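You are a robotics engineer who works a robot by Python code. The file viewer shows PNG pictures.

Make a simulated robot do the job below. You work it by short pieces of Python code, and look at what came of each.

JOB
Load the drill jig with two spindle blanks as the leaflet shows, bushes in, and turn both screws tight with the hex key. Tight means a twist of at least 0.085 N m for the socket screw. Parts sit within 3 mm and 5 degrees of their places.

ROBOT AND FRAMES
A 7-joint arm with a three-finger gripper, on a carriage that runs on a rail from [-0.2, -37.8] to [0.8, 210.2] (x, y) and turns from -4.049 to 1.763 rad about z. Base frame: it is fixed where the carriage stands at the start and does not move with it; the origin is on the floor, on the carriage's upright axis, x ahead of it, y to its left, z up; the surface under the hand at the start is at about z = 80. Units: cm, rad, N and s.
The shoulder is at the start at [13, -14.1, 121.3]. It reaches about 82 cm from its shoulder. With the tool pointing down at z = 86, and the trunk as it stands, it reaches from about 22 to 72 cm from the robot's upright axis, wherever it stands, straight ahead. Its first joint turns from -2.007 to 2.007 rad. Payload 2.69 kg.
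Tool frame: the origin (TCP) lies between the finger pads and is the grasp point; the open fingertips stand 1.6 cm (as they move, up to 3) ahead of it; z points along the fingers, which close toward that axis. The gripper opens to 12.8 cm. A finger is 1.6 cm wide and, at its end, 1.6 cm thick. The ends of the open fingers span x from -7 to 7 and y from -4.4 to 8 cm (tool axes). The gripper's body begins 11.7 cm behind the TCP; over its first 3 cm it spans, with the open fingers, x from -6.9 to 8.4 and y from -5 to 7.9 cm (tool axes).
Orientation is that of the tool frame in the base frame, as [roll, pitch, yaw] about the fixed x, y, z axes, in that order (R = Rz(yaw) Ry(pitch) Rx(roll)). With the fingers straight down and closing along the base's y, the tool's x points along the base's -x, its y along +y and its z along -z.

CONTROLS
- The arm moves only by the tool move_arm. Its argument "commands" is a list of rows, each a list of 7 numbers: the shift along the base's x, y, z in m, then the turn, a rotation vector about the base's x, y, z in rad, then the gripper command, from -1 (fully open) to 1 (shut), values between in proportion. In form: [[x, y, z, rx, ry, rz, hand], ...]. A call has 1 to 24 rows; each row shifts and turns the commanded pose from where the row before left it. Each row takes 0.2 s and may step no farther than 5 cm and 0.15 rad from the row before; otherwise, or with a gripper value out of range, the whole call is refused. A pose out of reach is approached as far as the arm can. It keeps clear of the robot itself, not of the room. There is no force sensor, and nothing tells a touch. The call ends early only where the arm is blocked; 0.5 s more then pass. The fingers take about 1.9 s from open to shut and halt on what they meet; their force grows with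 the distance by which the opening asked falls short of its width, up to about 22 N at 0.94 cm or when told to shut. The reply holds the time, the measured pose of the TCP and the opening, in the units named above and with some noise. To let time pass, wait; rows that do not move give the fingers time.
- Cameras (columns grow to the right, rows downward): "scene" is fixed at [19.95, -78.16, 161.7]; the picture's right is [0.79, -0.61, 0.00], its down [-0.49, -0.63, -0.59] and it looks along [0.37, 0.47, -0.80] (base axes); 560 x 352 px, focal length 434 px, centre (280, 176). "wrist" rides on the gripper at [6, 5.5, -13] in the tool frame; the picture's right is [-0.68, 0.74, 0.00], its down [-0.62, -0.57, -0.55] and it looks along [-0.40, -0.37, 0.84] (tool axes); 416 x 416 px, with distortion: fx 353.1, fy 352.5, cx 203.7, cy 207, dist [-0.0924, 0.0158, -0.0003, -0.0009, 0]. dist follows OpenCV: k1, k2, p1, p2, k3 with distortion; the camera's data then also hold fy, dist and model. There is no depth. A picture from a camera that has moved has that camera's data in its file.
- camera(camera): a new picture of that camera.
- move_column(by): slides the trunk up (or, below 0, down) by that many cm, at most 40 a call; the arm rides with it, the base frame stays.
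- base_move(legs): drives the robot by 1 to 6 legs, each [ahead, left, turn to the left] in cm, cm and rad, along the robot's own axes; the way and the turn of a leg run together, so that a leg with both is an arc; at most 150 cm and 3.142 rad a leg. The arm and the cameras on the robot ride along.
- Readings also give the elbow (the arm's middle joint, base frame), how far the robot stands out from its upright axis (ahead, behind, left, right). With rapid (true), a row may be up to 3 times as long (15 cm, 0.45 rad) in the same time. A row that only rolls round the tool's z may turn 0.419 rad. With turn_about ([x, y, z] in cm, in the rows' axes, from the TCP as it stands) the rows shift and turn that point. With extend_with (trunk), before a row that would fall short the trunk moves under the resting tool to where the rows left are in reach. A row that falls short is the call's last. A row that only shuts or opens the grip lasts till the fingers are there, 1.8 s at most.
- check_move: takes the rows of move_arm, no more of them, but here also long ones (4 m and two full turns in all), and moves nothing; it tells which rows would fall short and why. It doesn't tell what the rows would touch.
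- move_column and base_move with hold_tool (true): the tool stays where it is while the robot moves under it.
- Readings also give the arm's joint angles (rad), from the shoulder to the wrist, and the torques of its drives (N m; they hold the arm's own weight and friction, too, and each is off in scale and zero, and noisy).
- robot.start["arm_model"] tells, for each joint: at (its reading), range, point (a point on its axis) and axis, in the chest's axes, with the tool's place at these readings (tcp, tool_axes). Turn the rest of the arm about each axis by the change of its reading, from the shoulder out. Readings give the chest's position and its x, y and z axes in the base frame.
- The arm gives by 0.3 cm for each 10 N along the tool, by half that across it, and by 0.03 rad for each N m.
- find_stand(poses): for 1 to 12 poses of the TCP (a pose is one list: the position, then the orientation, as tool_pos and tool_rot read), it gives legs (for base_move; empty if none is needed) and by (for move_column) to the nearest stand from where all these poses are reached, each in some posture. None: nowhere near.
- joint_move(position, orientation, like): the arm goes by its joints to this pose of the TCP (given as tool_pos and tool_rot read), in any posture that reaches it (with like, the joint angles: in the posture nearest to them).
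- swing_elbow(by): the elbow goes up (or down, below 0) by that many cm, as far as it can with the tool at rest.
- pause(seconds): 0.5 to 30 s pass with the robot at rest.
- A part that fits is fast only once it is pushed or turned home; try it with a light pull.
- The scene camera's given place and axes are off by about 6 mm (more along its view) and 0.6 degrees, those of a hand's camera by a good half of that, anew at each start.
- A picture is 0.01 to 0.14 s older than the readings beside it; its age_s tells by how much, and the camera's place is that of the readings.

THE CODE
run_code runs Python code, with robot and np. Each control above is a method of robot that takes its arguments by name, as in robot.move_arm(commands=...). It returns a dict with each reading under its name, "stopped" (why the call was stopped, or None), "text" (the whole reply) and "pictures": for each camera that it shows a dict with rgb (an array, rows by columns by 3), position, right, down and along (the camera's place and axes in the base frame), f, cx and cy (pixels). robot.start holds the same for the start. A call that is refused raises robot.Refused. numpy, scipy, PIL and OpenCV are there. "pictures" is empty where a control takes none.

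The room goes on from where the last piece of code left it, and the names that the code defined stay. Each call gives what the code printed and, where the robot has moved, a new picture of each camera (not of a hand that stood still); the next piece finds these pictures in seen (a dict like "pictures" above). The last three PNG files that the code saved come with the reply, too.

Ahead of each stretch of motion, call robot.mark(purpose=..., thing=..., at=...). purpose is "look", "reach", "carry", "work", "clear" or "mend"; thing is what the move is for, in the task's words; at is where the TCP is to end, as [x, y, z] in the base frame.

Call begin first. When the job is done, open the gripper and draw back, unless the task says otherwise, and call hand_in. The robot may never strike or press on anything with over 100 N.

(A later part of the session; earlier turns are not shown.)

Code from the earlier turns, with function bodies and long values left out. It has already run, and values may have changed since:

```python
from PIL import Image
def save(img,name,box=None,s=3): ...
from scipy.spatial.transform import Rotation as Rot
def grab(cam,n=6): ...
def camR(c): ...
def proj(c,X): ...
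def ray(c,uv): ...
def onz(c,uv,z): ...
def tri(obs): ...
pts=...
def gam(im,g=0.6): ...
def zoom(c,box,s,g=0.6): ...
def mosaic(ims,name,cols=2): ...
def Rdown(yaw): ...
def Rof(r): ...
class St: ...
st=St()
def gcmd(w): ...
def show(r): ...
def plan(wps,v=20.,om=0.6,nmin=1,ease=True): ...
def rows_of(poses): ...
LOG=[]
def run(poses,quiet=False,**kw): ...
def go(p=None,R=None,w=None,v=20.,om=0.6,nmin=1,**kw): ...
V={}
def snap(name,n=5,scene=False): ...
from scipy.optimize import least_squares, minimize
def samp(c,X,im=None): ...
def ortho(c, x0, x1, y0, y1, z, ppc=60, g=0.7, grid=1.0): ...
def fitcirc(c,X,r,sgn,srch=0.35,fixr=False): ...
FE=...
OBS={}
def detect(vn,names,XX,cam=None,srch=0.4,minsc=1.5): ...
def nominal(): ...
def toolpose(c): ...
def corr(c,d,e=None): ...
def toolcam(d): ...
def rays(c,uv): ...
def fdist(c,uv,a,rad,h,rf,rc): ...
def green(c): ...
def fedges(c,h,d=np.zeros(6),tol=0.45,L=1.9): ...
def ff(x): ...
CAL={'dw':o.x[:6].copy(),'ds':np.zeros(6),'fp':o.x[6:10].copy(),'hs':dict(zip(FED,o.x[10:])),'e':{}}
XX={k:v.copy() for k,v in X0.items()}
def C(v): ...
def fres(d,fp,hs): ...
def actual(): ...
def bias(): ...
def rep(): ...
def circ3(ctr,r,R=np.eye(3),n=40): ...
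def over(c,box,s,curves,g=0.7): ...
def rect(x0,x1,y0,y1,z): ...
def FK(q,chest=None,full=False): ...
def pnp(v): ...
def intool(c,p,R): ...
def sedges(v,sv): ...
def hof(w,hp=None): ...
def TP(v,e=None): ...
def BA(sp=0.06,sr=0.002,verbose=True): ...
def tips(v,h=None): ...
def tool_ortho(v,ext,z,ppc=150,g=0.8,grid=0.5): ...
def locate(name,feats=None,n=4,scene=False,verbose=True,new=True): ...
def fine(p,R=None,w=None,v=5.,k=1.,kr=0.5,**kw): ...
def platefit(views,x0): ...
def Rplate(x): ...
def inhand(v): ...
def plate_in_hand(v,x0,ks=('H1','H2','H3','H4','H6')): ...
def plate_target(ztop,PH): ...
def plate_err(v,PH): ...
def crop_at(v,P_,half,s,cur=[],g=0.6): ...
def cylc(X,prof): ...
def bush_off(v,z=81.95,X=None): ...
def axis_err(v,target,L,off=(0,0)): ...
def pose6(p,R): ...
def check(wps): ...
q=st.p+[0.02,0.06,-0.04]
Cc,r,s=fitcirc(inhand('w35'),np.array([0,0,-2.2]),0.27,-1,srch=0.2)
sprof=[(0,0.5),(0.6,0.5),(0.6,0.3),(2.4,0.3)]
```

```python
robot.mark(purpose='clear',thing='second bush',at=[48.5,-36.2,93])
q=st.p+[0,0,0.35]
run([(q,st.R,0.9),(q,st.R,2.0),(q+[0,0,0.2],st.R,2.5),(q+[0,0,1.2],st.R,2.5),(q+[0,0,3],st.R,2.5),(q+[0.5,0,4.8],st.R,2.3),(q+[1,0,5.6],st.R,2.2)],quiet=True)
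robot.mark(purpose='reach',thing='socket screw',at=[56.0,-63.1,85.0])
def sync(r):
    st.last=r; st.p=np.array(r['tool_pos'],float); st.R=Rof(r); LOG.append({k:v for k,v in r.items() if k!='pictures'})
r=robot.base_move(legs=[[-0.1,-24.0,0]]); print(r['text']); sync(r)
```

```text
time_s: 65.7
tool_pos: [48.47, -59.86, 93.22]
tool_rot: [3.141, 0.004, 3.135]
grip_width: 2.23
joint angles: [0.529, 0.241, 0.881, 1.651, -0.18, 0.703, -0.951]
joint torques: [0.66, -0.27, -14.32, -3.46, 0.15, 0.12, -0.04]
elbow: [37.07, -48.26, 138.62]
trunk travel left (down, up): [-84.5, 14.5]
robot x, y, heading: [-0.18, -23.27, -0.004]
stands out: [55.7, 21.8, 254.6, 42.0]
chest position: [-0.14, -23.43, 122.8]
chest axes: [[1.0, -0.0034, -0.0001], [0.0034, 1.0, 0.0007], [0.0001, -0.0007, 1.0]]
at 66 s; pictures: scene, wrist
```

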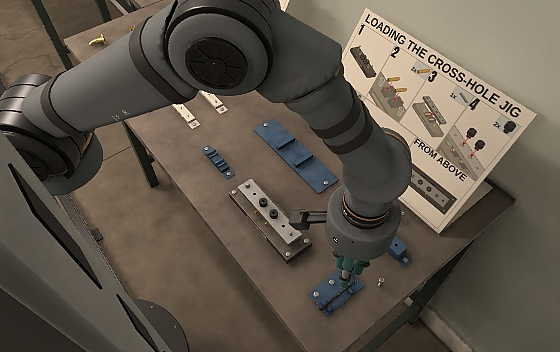

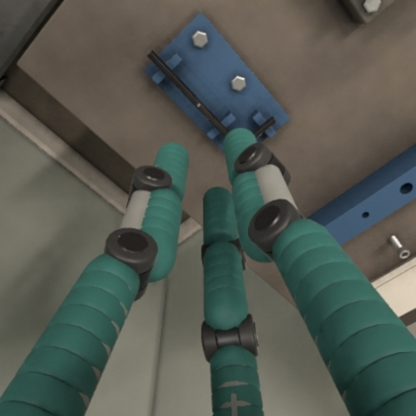

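```python
p,R=locate('w36',n=8,scene=True)
Image.fromarray(ortho(C('w36'),42,55,-63,-55,81.45,100,g=0.55)).save('a.png')
r=robot.base_move(legs=[[0.0,-14.0,0]],hold_tool=True); print(r['text']); sync(r)
r=robot.move_column(by=-10,hold_tool=True); print(r['text']); sync(r)
p,R=locate('w37',n=8,scene=True)
```

```text
w36 at [ 48.64 -59.78  93.22] bias [ 0.17  0.08 -0.  ] rot [-0.0023, 0.0013, 0.0016] {'K1': 0.0, 'K2': 0.0, 'BH3': 0.1}
time_s: 69.2
tool_pos: [48.56, -59.51, 93.23]
tool_rot: [-3.141, 0.004, 3.135]
grip_width: 2.23
joint angles: [0.291, 0.276, 0.724, 2.072, -0.099, 0.396, -0.667]
joint torques: [0.54, 0.09, -11.71, -2.19, -0.05, 0.01, 0.05]
elbow: [39.13, -53.64, 142.3]
trunk travel left (down, up): [-84.5, 14.5]
robot x, y, heading: [-0.03, -37.02, -0.001]
stands out: [55.7, 21.8, 268.4, 28.1]
chest position: [-0.09, -37.1, 122.78]
chest axes: [[1.0, -0.0032, 0.0], [0.0032, 1.0, -0.0004], [0.0, 0.0004, 1.0]]
time_s: 71.3
tool_pos: [48.61, -59.6, 93.39]
tool_rot: [-3.141, 0.004, 3.135]
grip_width: 2.23
joint angles: [0.321, 0.234, 0.443, 2.026, -0.201, 0.777, -0.756]
joint torques: [0.17, -0.02, -10.65, -3.15, 0.12, -0.06, 0.04]
elbow: [33.89, -50.55, 137.45]
trunk travel left (down, up): [-74.5, 24.5]
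robot x, y, heading: [-0.03, -37.03, -0.001]
stands out: [55.7, 21.9, 268.4, 28.1]
chest position: [-0.29, -37.22, 112.96]
chest axes: [[1.0, -0.0033, 0.0], [0.0033, 1.0, 0.0], [0.0, 0.0, 1.0]]
  w37 at [ 48.68 -59.54  93.26] bias [ 0.07  0.06 -0.13] rot [-0.002, 0.001, 0.0017] {'K1': 0.1, 'K2': 0.0, 'BH2': 0.1, 'BH3': 0.1}
at 71 s; pictures: scene, wrist, a.png
```

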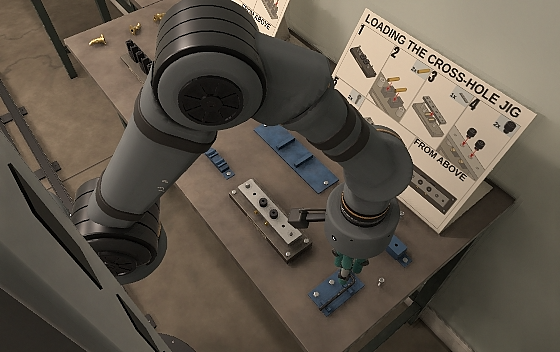

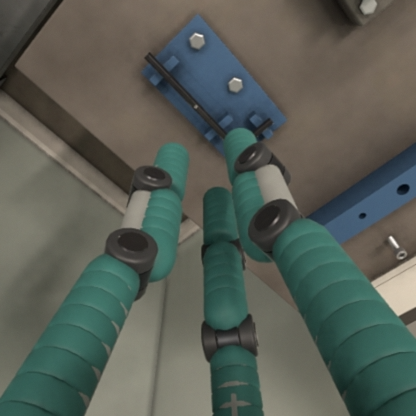

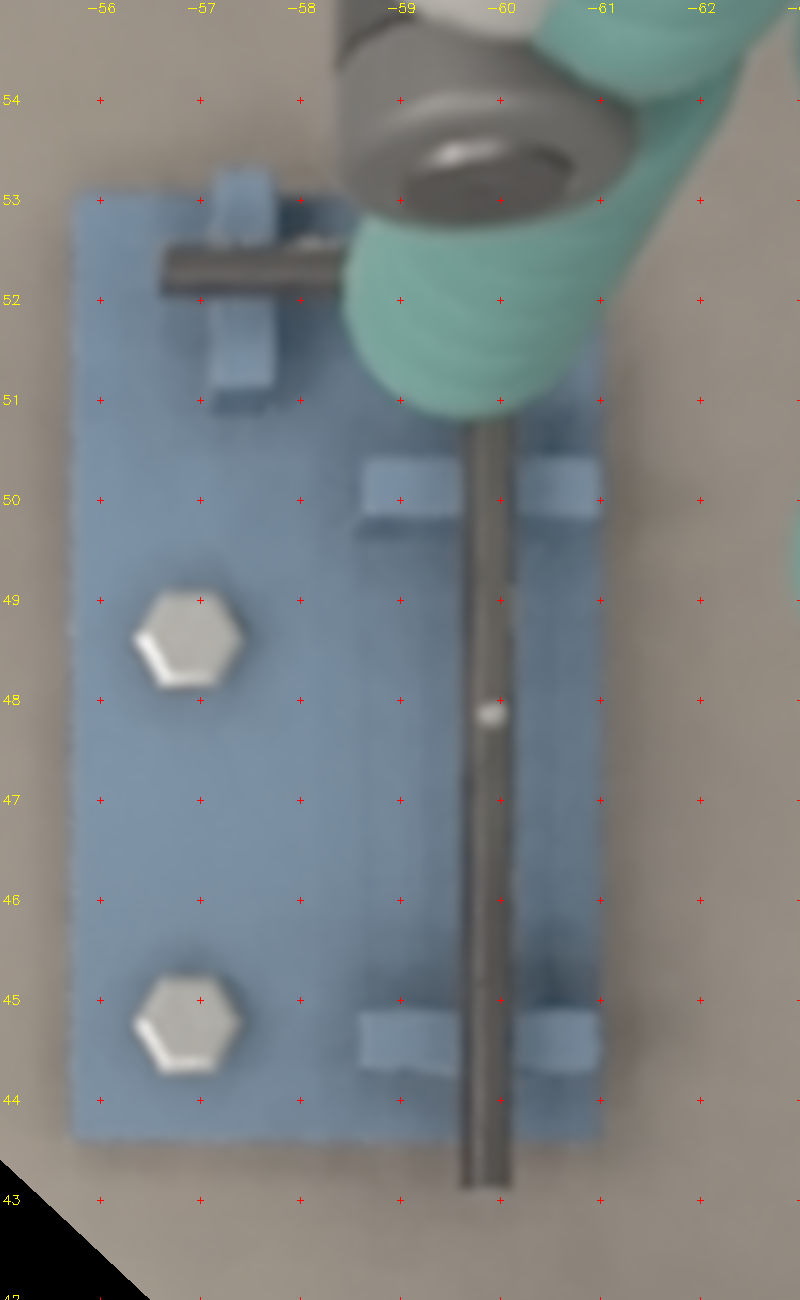

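```python
S2=np.array([56.03,-63.08,82.45])
run(plan([([55.5,-62.8,89.5],Rdown(np.pi/2*0.9),2.2),([56.03,-63.08,86.8],Rdown(np.pi/2),2.2)],v=8,om=0.7))
p,R=locate('w38',n=8,scene=True)
save(gam(V['w38']['rgb'],0.8),'a.png',None,2)
Image.fromarray(crop_at('w38',S2-[0,0,0.8],35,12,cylc(S2,sprof),0.7)).save('b.png')
```

```text
t 74.4 pos [55.92, -62.94, 86.53] cmd [ 56.03 -63.08  86.8 ] rot err [0.003, -0.005, -0.001] w 2.23 stop None
  q [0.541, -0.094, 0.803, 1.646, -0.202, 0.803, -2.236] tq [0.81, -0.08, -13.53, -3.35, 0.08, -0.08, 0.05]
  w38 at [ 55.99 -62.9   86.65] bias [-0.04  0.18 -0.15] rot [0.0037, -0.0056, 0.0005] {'PR2': 0.1, 'BH3': 0.1}
at 74 s; pictures: scene, wrist, a.png, b.png
```

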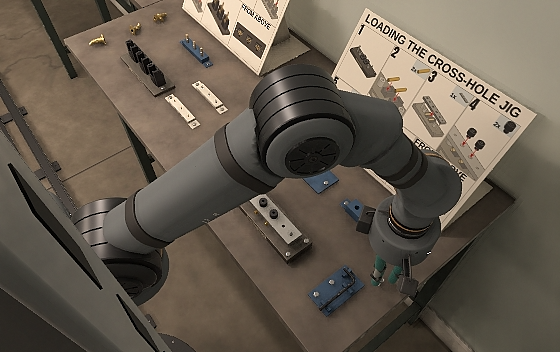

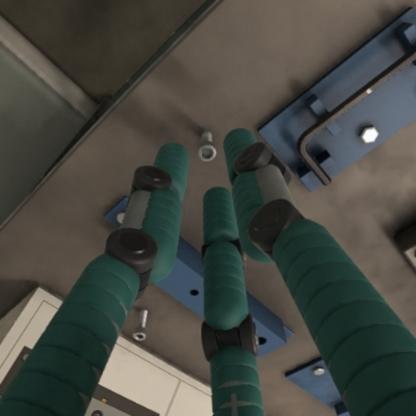

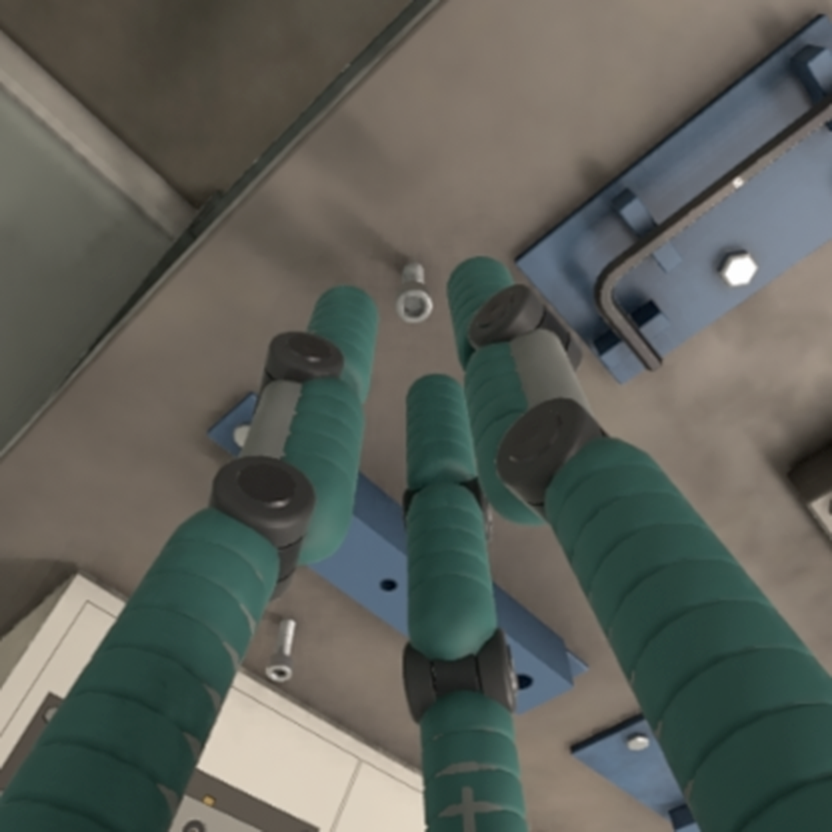

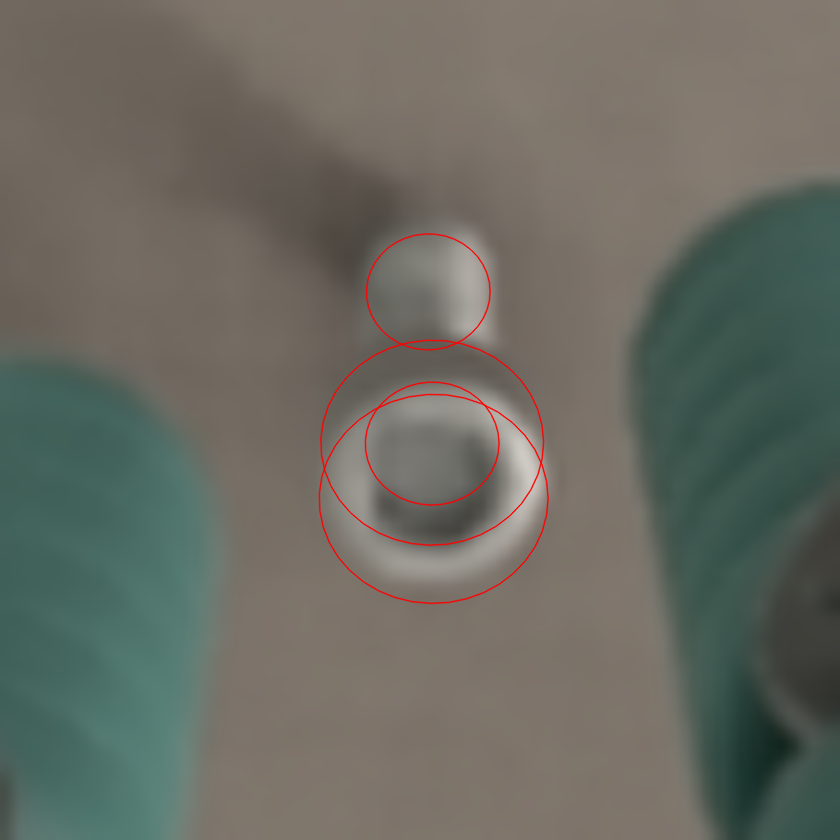

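```python
detect('w38',['K1'],XX,cam=C('w38'),srch=0.2)
def relocate(v):
    c=V[v]; ob={k:u for (a,k),u in OBS.items() if a==v}; p,R=toolpose(c); e0=np.r_[(c['tp']-p)/2,Rot.from_matrix(c['tR']@R.T).as_rotvec()/3]
    f=lambda e:np.r_[np.ravel([proj(corr(c,CAL['dw'],e),XX[k])[0]-u for k,u in ob.items()])/0.2,(e-e0)[:3]/0.07,(e-e0)[3:]/0.0017]
    CAL['e'][v]=least_squares(f,e0,loss='soft_l1').x; return TP(v)
p,R=relocate('w38'); st.b=p-st.p; print(p)
S1=np.array([70.33,-55.25,82.4])
for S,vs in ((S2,('w38','s0','w0')),(S1,('w36','w37','w38','s0'))):
    ob=[]
    for v in vs:
        Cc,r,s=fitcirc(C(v),S,0.5,1,srch=0.3,fixr=True); print(v,Cc,s); ob.append((C(v),proj(C(v),Cc)[0]))
    print(tri(ob))
sprof=[(0,0.5),(0.6,0.5),(2.3,0.3)]
mosaic([crop_at(v,S1-[0,0,1.2],20,11,cylc([70.33,-55.25,82.35],sprof),0.7) for v in ('w36','w37','w38')],'a.png',3)
Image.fromarray(ortho(C('w38'),46,54,-62,-55,81.45,130,g=0.55,grid=0.5)).save('b.png')
```

```text
w38 K1 d(-0.02,-0.00) r0.43 s7.5
[ 56.01 -62.88  86.63]
w38 [ 56.   -63.14  82.45] 3.4477927684783936
s0 [ 55.94 -63.07  82.45] 5.956605911254883
w0 [ 55.97 -62.94  82.45] 2.8064301013946533
(array([ 56.03, -63.07,  82.33]), [array([0.5, 0.2]), array([0.2, 0. ]), array([-0. , -0.1])])
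w36 [ 70.16 -55.21  82.4 ] 4.873542785644531
w37 [ 70.14 -55.22  82.4 ] 4.72873592376709
w38 [ 70.15 -55.29  82.4 ] 4.614688873291016
s0 [ 70.18 -55.21  82.4 ] 5.445988178253174
(array([ 70.24, -55.21,  82.32]), [array([-0. , -0.1]), array([0.2, 0. ]), array([0.2, 0.1]), array([0.1, 0.1])])
at 74 s; pictures: a.png, b.png
```

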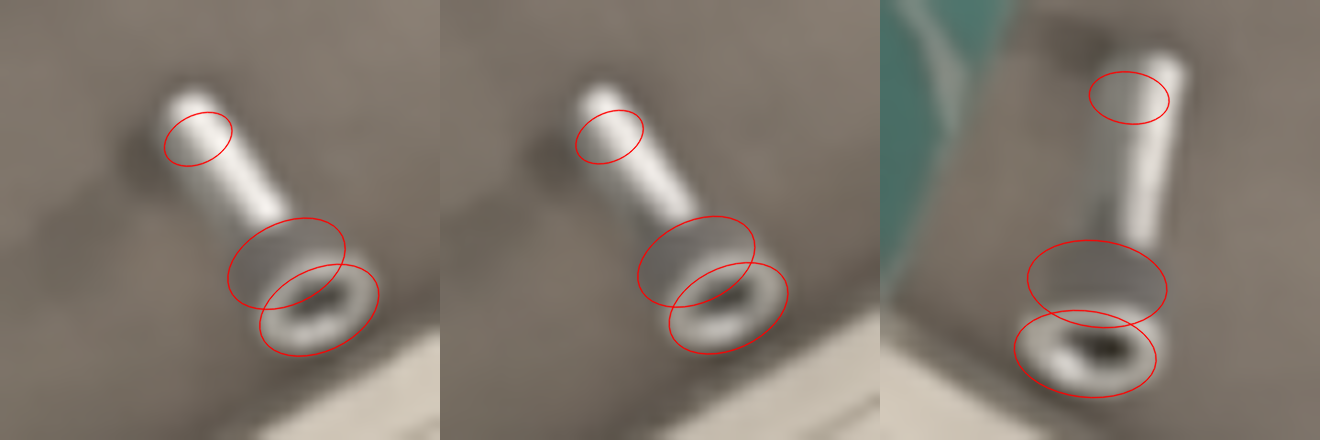

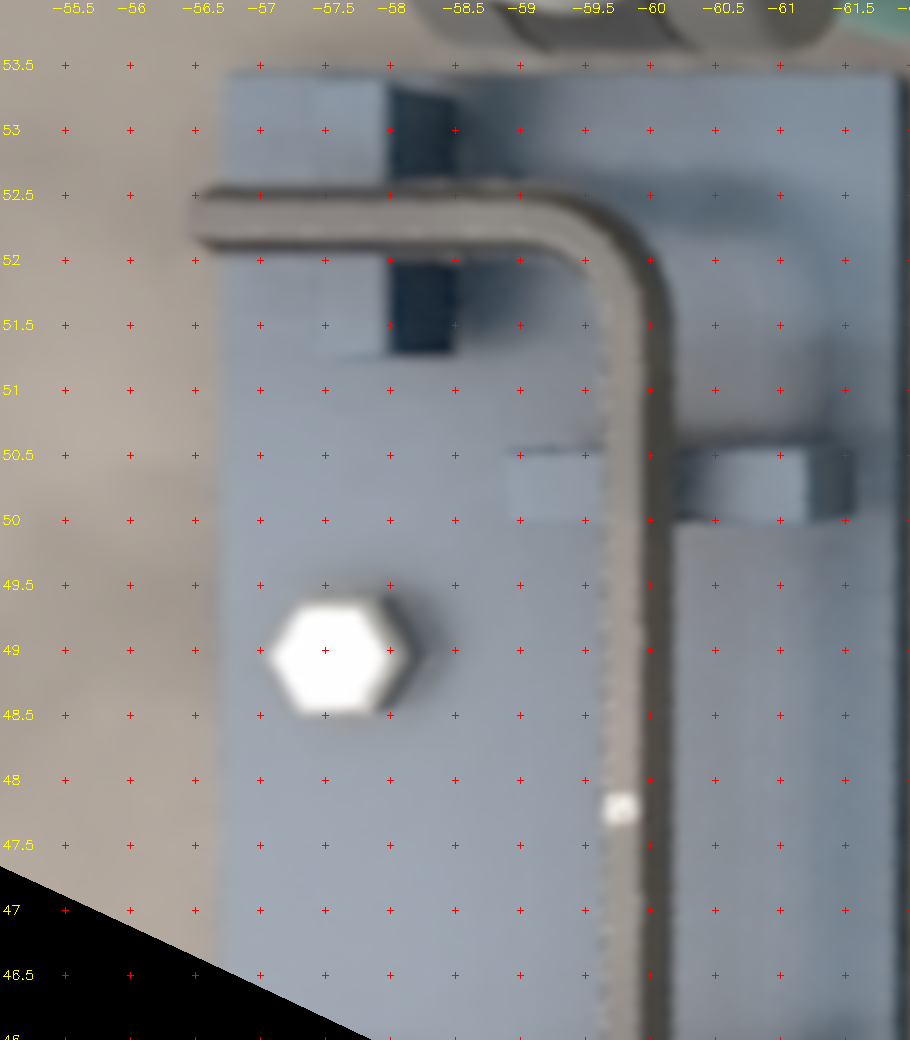

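```python
S2=np.array([56.03,-63.07,82.33]); S1=np.array([70.24,-55.21,82.33])
def screw_off(v,z=82.33,srch=0.3):
    p,R=TP(v); ax=p+R[:,2]*(p[2]-z)
    Cc,r,s=fitcirc(C(v),ax,0.29,-1,srch=srch,fixr=True); C2,r2,s2=fitcirc(C(v),Cc,0.5,1,srch=0.1,fixr=True)
    print('  screw socket',Cc,'s %.1f'%s,'rim',C2,'s %.1f'%s2,'minus axis',(Cc-ax)[:2],(C2-ax)[:2]); return (Cc+C2)/2,((Cc+C2)/2-ax)
Cc,d=screw_off('w38')
Rs=Rot.from_rotvec([-0.003,0.005,0]).as_matrix()@st.R
go(st.p+[d[0],d[1],84.58-86.63],Rs,v=4)
p,R=locate('w39'); Cc,d=screw_off('w39')
Image.fromarray(crop_at('w39',S2-[0,0,0.8],45,9,cylc(Cc,sprof),0.7)).save('b.png')
```

```text
screw socket [ 56.02 -63.07  82.33] s 4.1 rim [ 56.03 -63.1   82.33] s 3.6 minus axis [-0.02 -0.2 ] [-0.   -0.23]
t 75.6 pos [56.0, -63.19, 84.61] cmd [ 56.02 -63.3   84.75] rot err [-0.0, -0.002, -0.002] w 2.23 stop None
  q [0.538, -0.091, 0.857, 1.639, -0.202, 0.75, -2.21] tq [0.57, -0.45, -14.53, -3.03, 0.07, -0.1, 0.02]
  w39 at [ 56.09 -63.08  84.56] bias [ 0.08  0.21 -0.19] rot [-0.0003, -0.0051, -0.0015] {'PR2': 0.0, 'BH1': 0.1, 'BH3': 0.2, 'BH4': 0.4}
  screw socket [ 56.02 -63.04  82.33] s 3.9 rim [ 56.03 -63.07  82.33] s 3.9 minus axis [-0.08  0.05] [-0.07  0.02]
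at 76 s; pictures: scene, wrist, b.png
```

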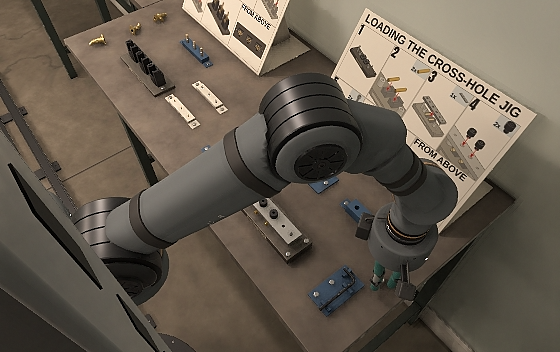

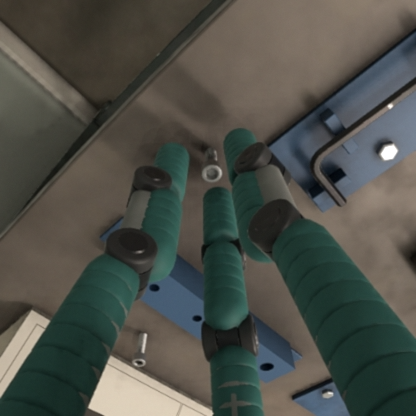

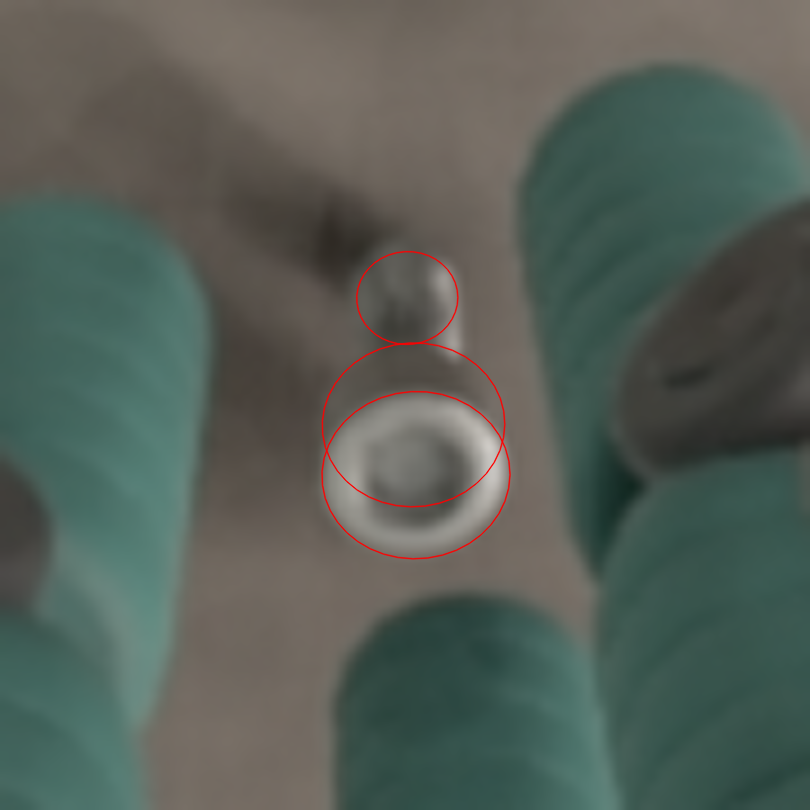

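```python
q=st.p+[-0.05,0.02,0]
r=run([(q,st.R,1.6),(q,st.R,1.2),(q,st.R,0.3),(q,st.R,0.3)])
assert 0.8<r['grip_width']<1.15
robot.mark(purpose='carry',thing='socket screw',at=[47.88,-42.93,88.0])
b=st.b.copy(); tilt=Rot.from_rotvec([-0.003,0.005,0]).as_matrix()
Rs=tilt@Rdown(np.radians(145))
T5=np.array([47.89,-42.94,0])
run(plan([(q+[0,0,2.5],None,None),(np.array([54.5,-59,91])-b,tilt@Rdown(np.radians(100)),None),(T5+[0.3,-0.8,90.8]-b,Rs,None),(T5+[0,0,89.5]-b,Rs,None)],v=12))
p,R=locate('w40',n=8,scene=True); e=axis_err('w40',XX['P5'],4.65)
save(gam(V['w40']['rgb'],0.8),'a.png',None,3)
```

```text
t 77.2 pos [55.99, -63.19, 84.62] cmd [ 55.97 -63.28  84.75] rot err [-0.0, -0.002, -0.002] w 0.95 stop None
  q [0.538, -0.091, 0.857, 1.639, -0.201, 0.749, -2.208] tq [0.41, -0.02, -14.51, -3.49, 0.0, -0.01, 0.04]
t 80.2 pos [47.8, -43.02, 89.36] cmd [ 47.81 -43.15  89.69] rot err [-0.003, -0.002, 0.004] w 0.95 stop None
  q [0.415, -0.44, 0.438, 2.302, -0.133, 0.469, -2.62] tq [0.69, -0.51, -9.97, -2.41, 0.09, 0.13, -0.03]
  w40 at [ 47.82 -43.11  89.36] bias [ 0.    0.04 -0.33] rot [-0.0004, -0.0026, 0.0028] {'J3': 0.5, 'J4': 0.4, 'R2': 0.2, 'pin1': 0.1}
  tip [ 47.81 -43.13  84.71] minus target [-0.099, -0.178]
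at 80 s; pictures: scene, wrist, a.png
```

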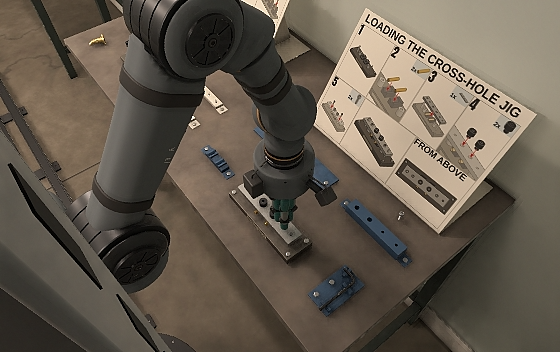

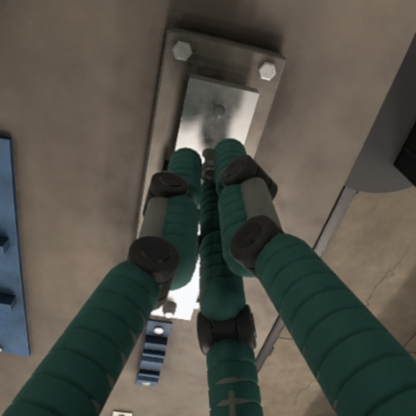

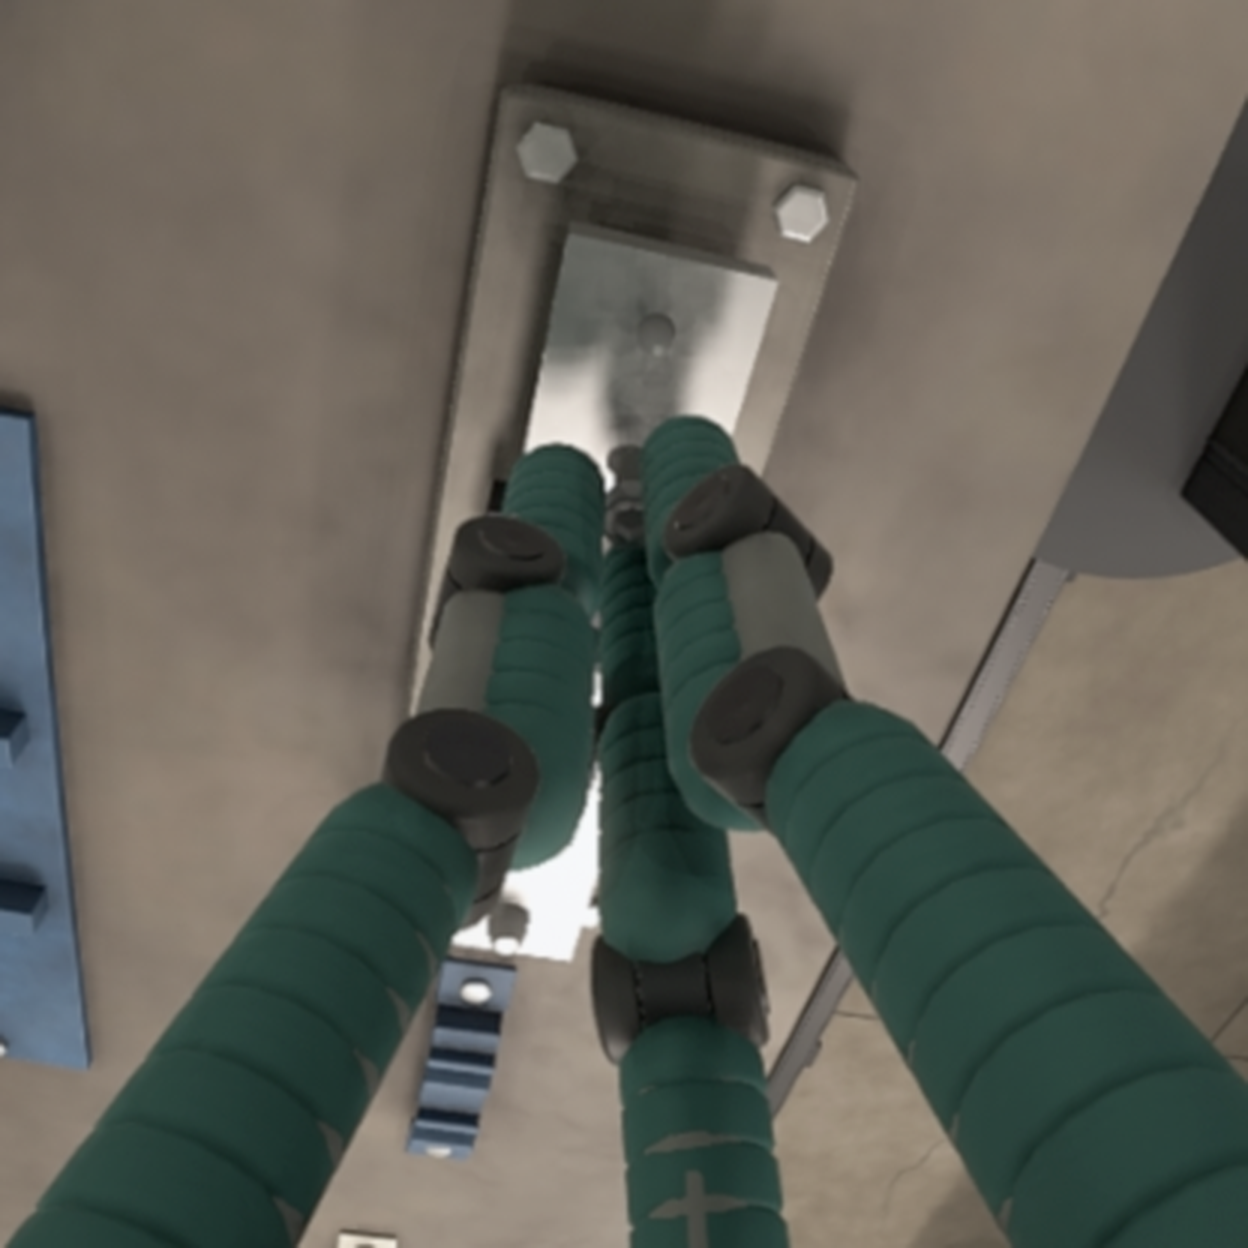

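```python
def tool_cyl(v,prof,off=(0,0)):
    p,R=TP(v); return [(circ3(p+R@[off[0],off[1],z],r,R),(255,255,0)) for z,r in prof]
hp_=[(2.25,0.5),(2.85,0.5),(4.65,0.3)]
c=C('w40')
cur=tool_cyl('w40',hp_)+[circ3(XX['P5'],0.32),circ3([47.87,-45.41,84.28],0.31),circ3([47.87,-45.41,85.17],0.13)]
mosaic([over(c,(185,135,235,190),14,[],0.5),over(c,(185,135,235,190),14,cur,0.5)],'a.png')
Image.fromarray(ortho(c,45.5,50.5,-47.5,-41.5,84.28,150,g=0.7,grid=0.5)).save('b.png')
for v in ('w32','w33','w34','w35'):
    print(v,[fitcirc(C(v),XX[k],*FE[k],srch=0.15) for k in ('P2','P5')])
```

```text
w32 [(array([ 47.93, -32.96,  84.28]), np.float64(0.3263948054772925), np.float64(4.743204116821289)), (array([ 47.91, -42.95,  84.28]), np.float64(0.3194890044931965), np.float64(3.9004058837890625))]
w33 [(array([ 47.94, -32.97,  84.28]), np.float64(0.32338160577137276), np.float64(5.049926280975342)), (array([ 47.82, -42.95,  84.28]), np.float64(0.25450308296070434), np.float64(2.878375768661499))]
w34 [(array([ 47.89, -32.95,  84.28]), np.float64(0.32477719402654326), np.float64(4.601239204406738)), (array([ 47.78, -42.82,  84.28]), np.float64(0.20210187774011895), np.float64(2.5971670150756836))]
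w35 [(array([ 47.88, -32.95,  84.28]), np.float64(0.32514741984569906), np.float64(4.757342338562012)), (array([ 47.81, -42.92,  84.28]), np.float64(0.2907591982674438), np.float64(1.7973308563232422))]
at 80 s; pictures: a.png, b.png
```

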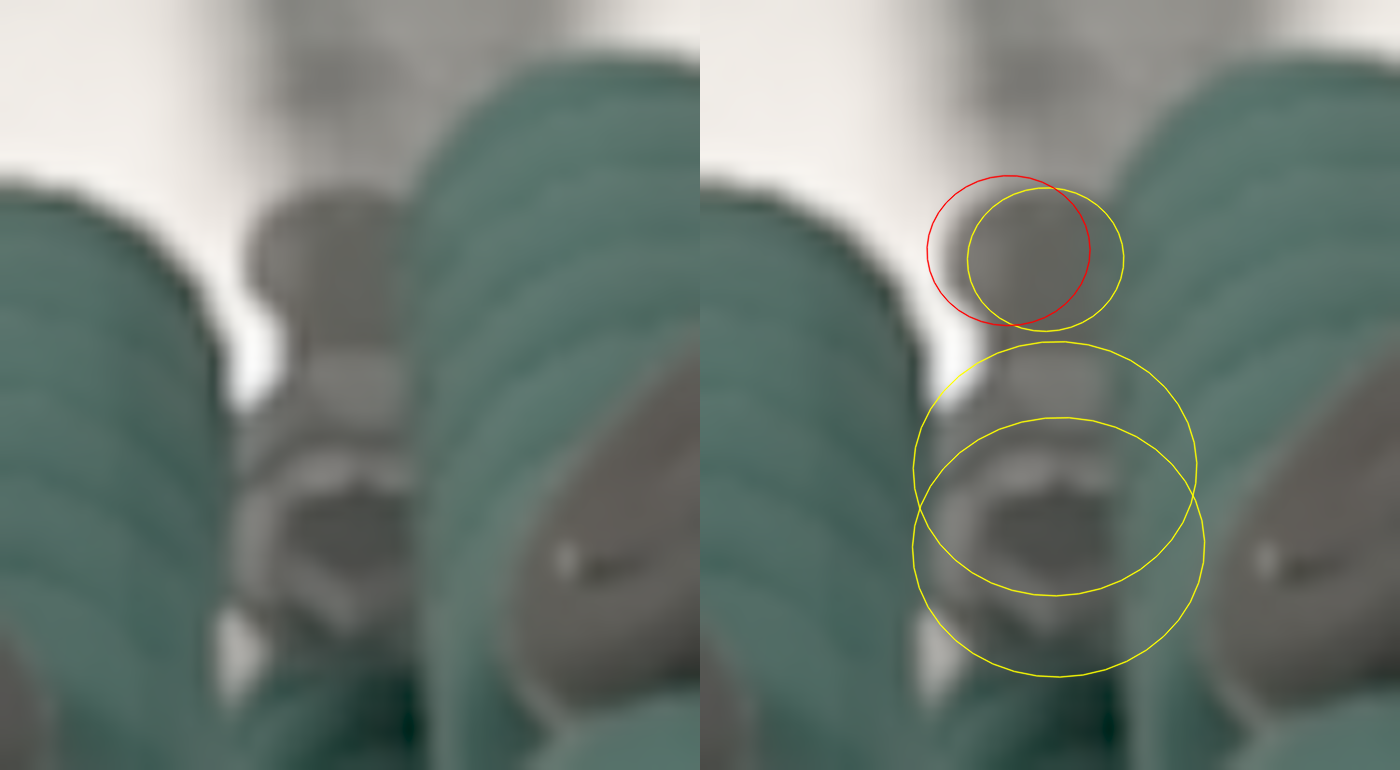

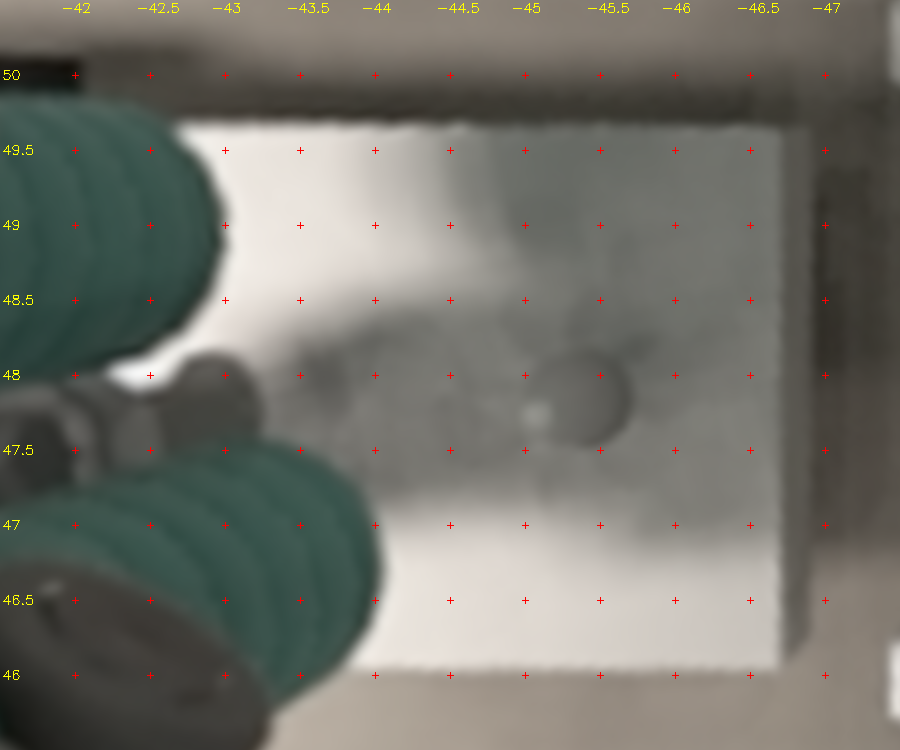

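```python
XX['P5']=np.array([47.855,-42.92,84.28]); XX['P2']=np.array([47.88,-32.95,84.28])
for k in list(OBS):
    if k[1] in ('P2','P5') : OBS.pop(k)
FIX=['J1','J2','J3','J4','R1','R2','PR1','PR2','K1','K2','BH1','BH2','BH3','BH4','pin1']
go(st.p+[0.04,0.17,-0.2],v=2,nmin=2)
p,R=locate('w41',n=8); e=axis_err('w41',XX['P5'],4.65)
c=C('w41'); cur=tool_cyl('w41',hp_)+[circ3(XX['P5'],0.32)]
mosaic([over(c,(185,135,235,190),12,[],0.5),over(c,(185,135,235,190),12,cur,0.5)],'a.png')
```

```text
t 81.1 pos [47.9, -42.83, 89.29] cmd [ 47.85 -42.98  89.49] rot err [-0.0, -0.0, 0.002] w 0.95 stop None
  q [0.408, -0.442, 0.443, 2.299, -0.129, 0.469, -2.613] tq [0.53, 0.01, -10.04, -2.23, 0.04, 0.1, -0.03]
  w41 at [ 47.94 -42.74  89.28] bias [ 0.09  0.24 -0.21] rot [0.0013, -0.0029, 0.0018] {'J3': 0.6, 'J4': 0.3, 'pin1': 0.2}
  tip [ 47.93 -42.75  84.63] minus target [0.077, 0.171]
at 81 s; pictures: scene, wrist, a.png
```

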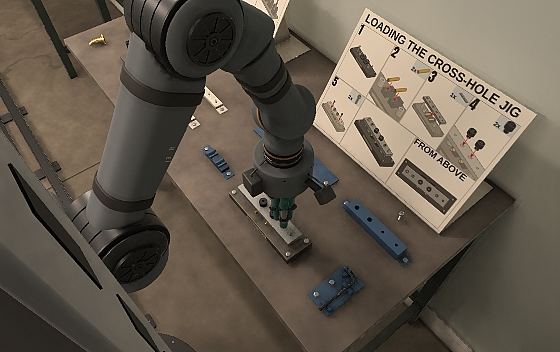

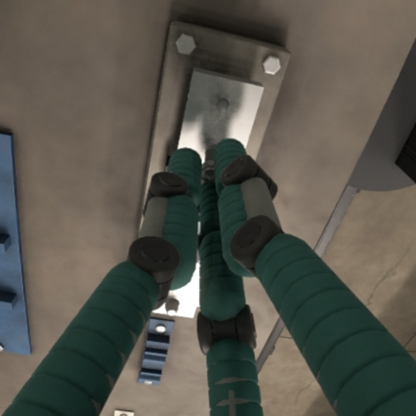

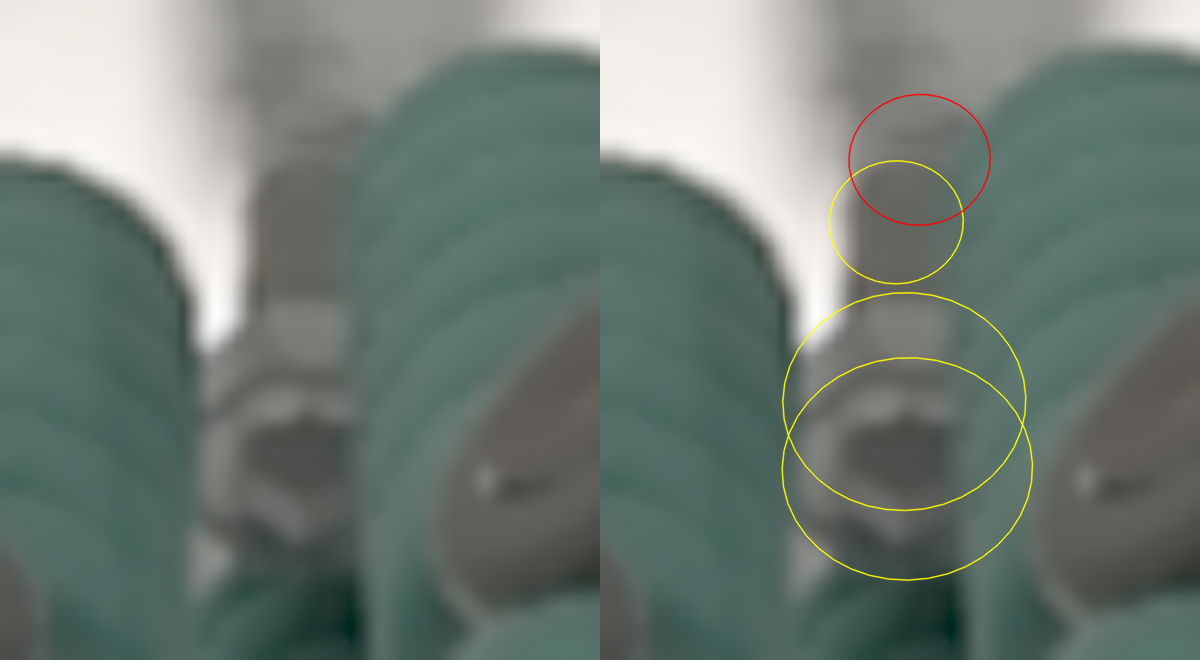

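```python
go(st.p+[-0.05,-0.12,-0.17],v=2,nmin=2)
p,R=locate('w42',n=8); e=axis_err('w42',XX['P5'],4.65)
c=C('w42'); cur=tool_cyl('w42',hp_)+[circ3(XX['P5'],0.32)]
mosaic([over(c,(185,135,235,190),12,[],0.5),over(c,(185,135,235,190),12,cur,0.5)],'a.png')
```

```text
t 81.9 pos [47.62, -42.9, 89.11] cmd [ 47.8  -43.1   89.32] rot err [-0.0, -0.0, 0.002] w 0.95 stop None
  q [0.414, -0.442, 0.447, 2.304, -0.126, 0.457, -2.615] tq [0.82, -0.12, -9.51, -2.11, 0.02, -0.07, -0.02]
  w42 at [ 47.78 -42.92  89.09] bias [-0.03  0.18 -0.22] rot [-0.0004, -0.0027, 0.0016] {'J3': 0.5, 'J4': 0.2, 'pin1': 0.1}
  tip [ 47.77 -42.94  84.44] minus target [-0.088, -0.015]
at 82 s; pictures: scene, wrist, a.png
```

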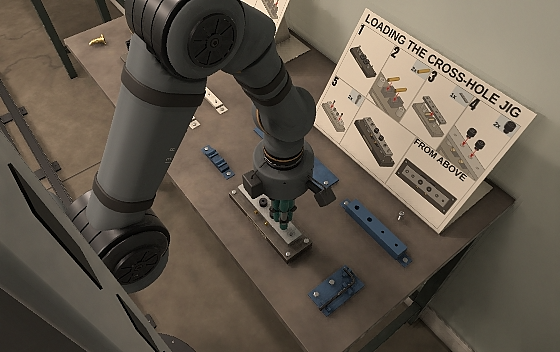

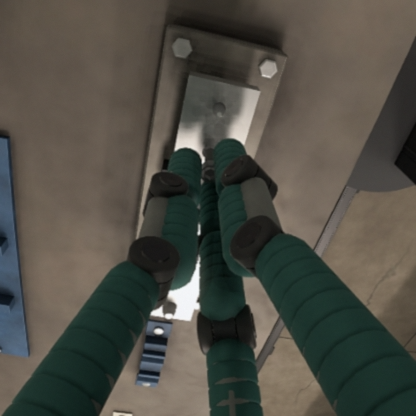

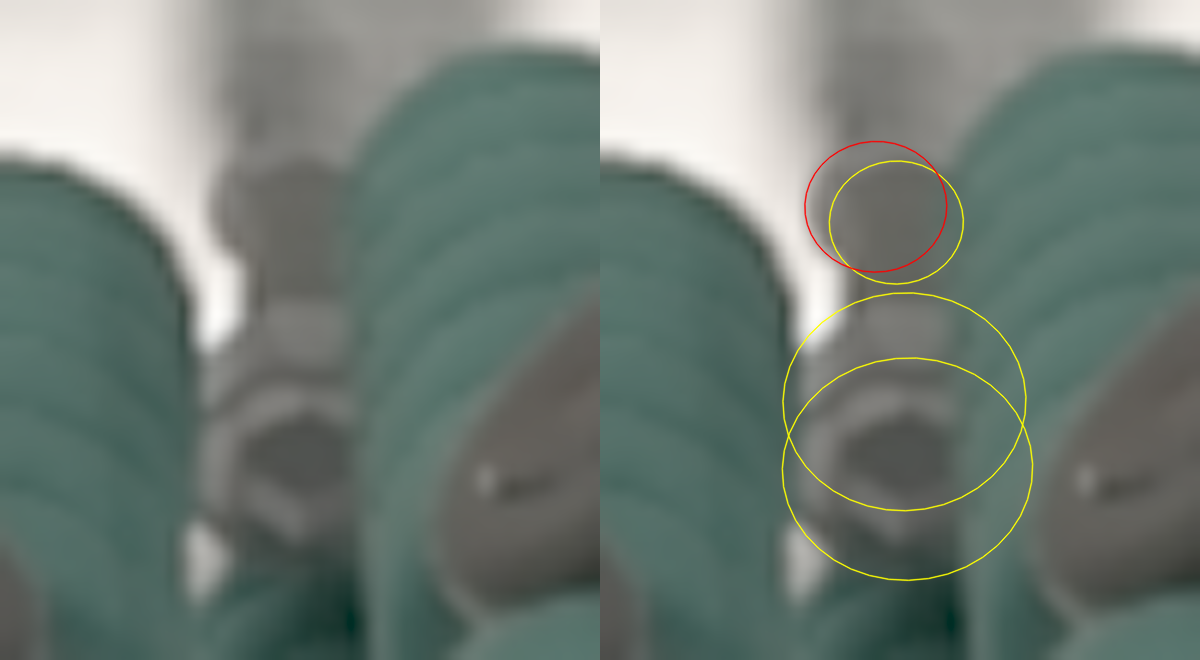

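```python
q=st.p+[0.055,0.01,-0.04]
run([(q,st.R,0.3),(q+[0,0,-0.14],st.R,0.3),(q+[0,0,-0.3],st.R,0.3),(q+[0,0,-0.5],st.R,0.3)])
p,R=locate('w43',n=8); e=axis_err('w43',XX['P5'],4.65)
c=C('w43'); cur=tool_cyl('w43',hp_)+[circ3(XX['P5'],0.32)]
mosaic([over(c,(185,135,235,190),12,[],0.5),over(c,(185,135,235,190),12,cur,0.5)],'a.png')
```

```text
t 83.1 pos [47.76, -42.93, 88.67] cmd [ 47.86 -43.09  88.78] rot err [-0.0, -0.0, -0.0] w 0.95 stop None
  q [0.414, -0.443, 0.463, 2.307, -0.12, 0.436, -2.606] tq [-0.13, -0.39, -9.92, -1.83, 0.0, -0.06, 0.03]
  w43 at [ 47.79 -42.88  88.6 ] bias [-0.07  0.21 -0.18] rot [0.001, -0.0027, 0.0003] {'J3': 0.5, 'J4': 0.2, 'pin1': 0.1}
  tip [ 47.78 -42.89  83.95] minus target [-0.076, 0.028]
at 83 s; pictures: scene, wrist, a.png
```

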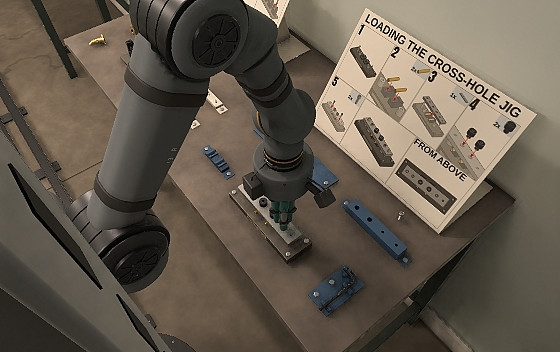

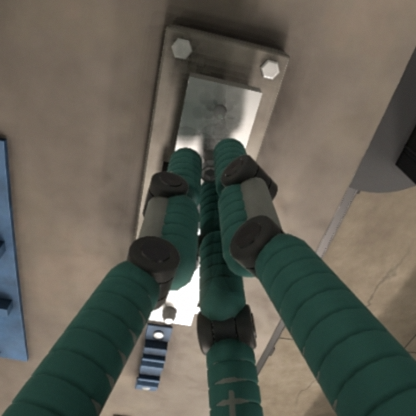

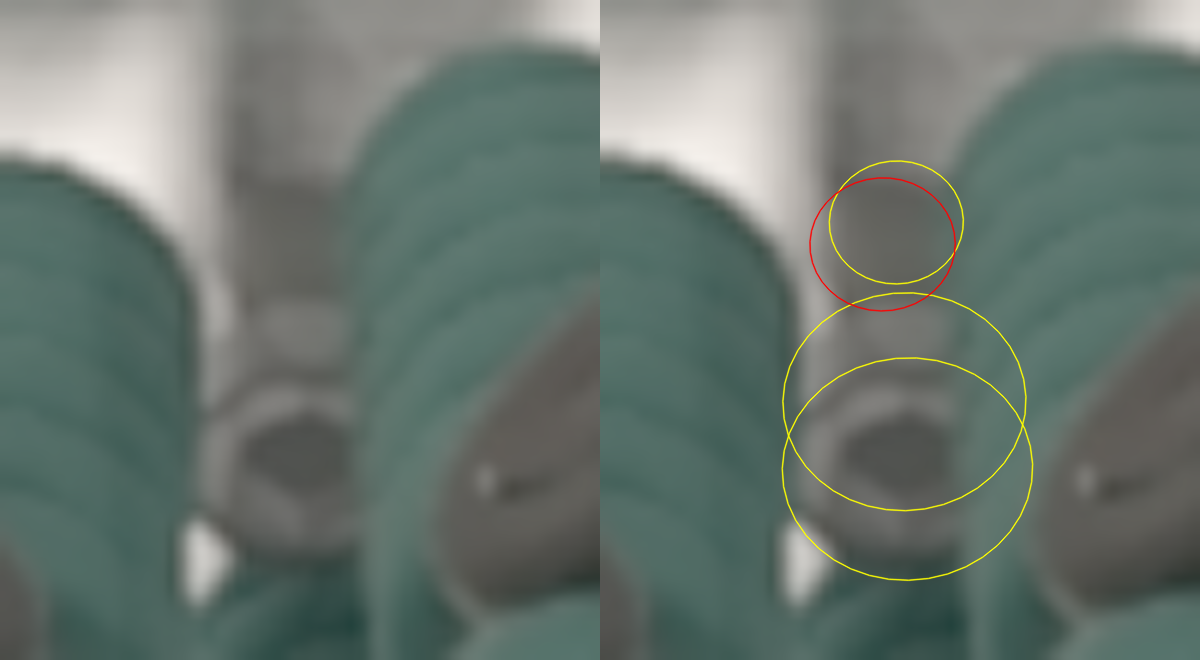

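```python
go(st.p+[0.06,-0.02,-0.95],v=1.5)
p,R=locate('w44',n=8); e=axis_err('w44',XX['P5'],4.65)
def head_view(v,s=12):
    c=C(v); return over(c,(185,135,235,190),s,tool_cyl(v,hp_[:1]),0.5)
mosaic([head_view('w43'),head_view('w44')],'a.png')
```

```text
t 84.3 pos [47.97, -43.01, 87.71] cmd [ 47.92 -43.11  87.83] rot err [-0.0, 0.002, 0.001] w 0.95 stop None
  q [0.415, -0.443, 0.499, 2.302, -0.11, 0.401, -2.601] tq [0.23, 0.14, -10.32, -3.22, 0.0, -0.5, 0.01]
  w44 at [ 47.92 -42.91  87.67] bias [ 0.01  0.2  -0.16] rot [0.003, 0.0002, 0.0013] {'J3': 0.3, 'J4': 0.2, 'R2': 0.3, 'pin1': 0.1}
  tip [ 47.9  -42.91  83.02] minus target [0.045, 0.01]
at 84 s; pictures: scene, wrist, a.png
```

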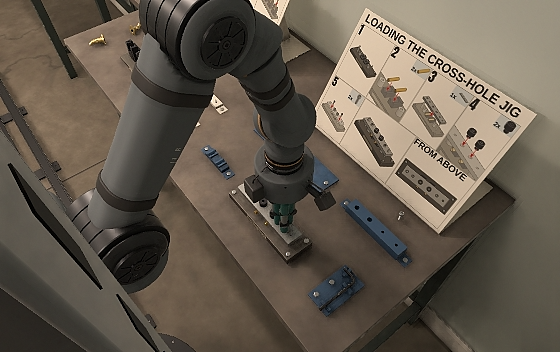

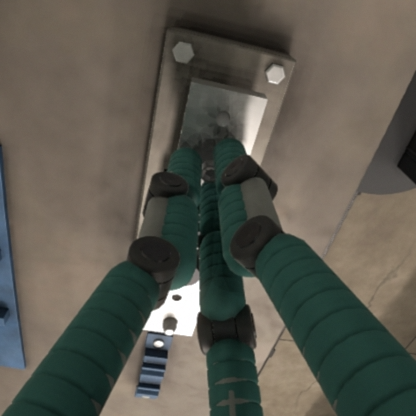

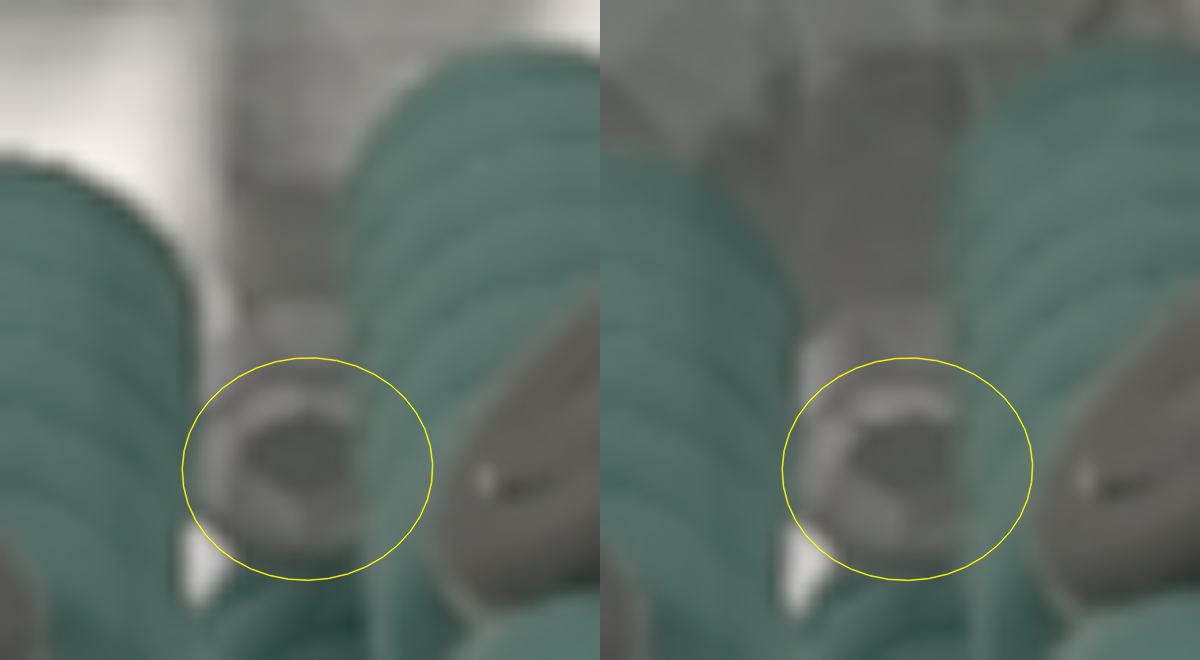

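```python
go(st.p+[-0.04,0.0,-0.3],v=1,nmin=2)
p,R=locate('w45',n=8); e=axis_err('w45',XX['P5'],4.65)
mosaic([head_view('w44'),head_view('w45')],'a.png')
```

```text
t 85.0 pos [47.9, -43.0, 87.53] cmd [ 47.88 -43.11  87.53] rot err [0.002, 0.002, 0.002] w 0.95 stop None
  q [0.415, -0.443, 0.504, 2.304, -0.106, 0.393, -2.599] tq [1.14, 0.16, -8.32, -2.33, -0.09, -0.65, 0.07]
  w45 at [ 47.88 -42.89  87.55] bias [0.   0.22 0.02] rot [0.0032, -0.0011, 0.0012] {'J3': 0.5, 'J4': 0.3, 'R2': 0.1, 'pin1': 0.0}
  tip [ 47.86 -42.89  82.9 ] minus target [0.009, 0.033]
at 85 s; pictures: scene, wrist, a.png
```

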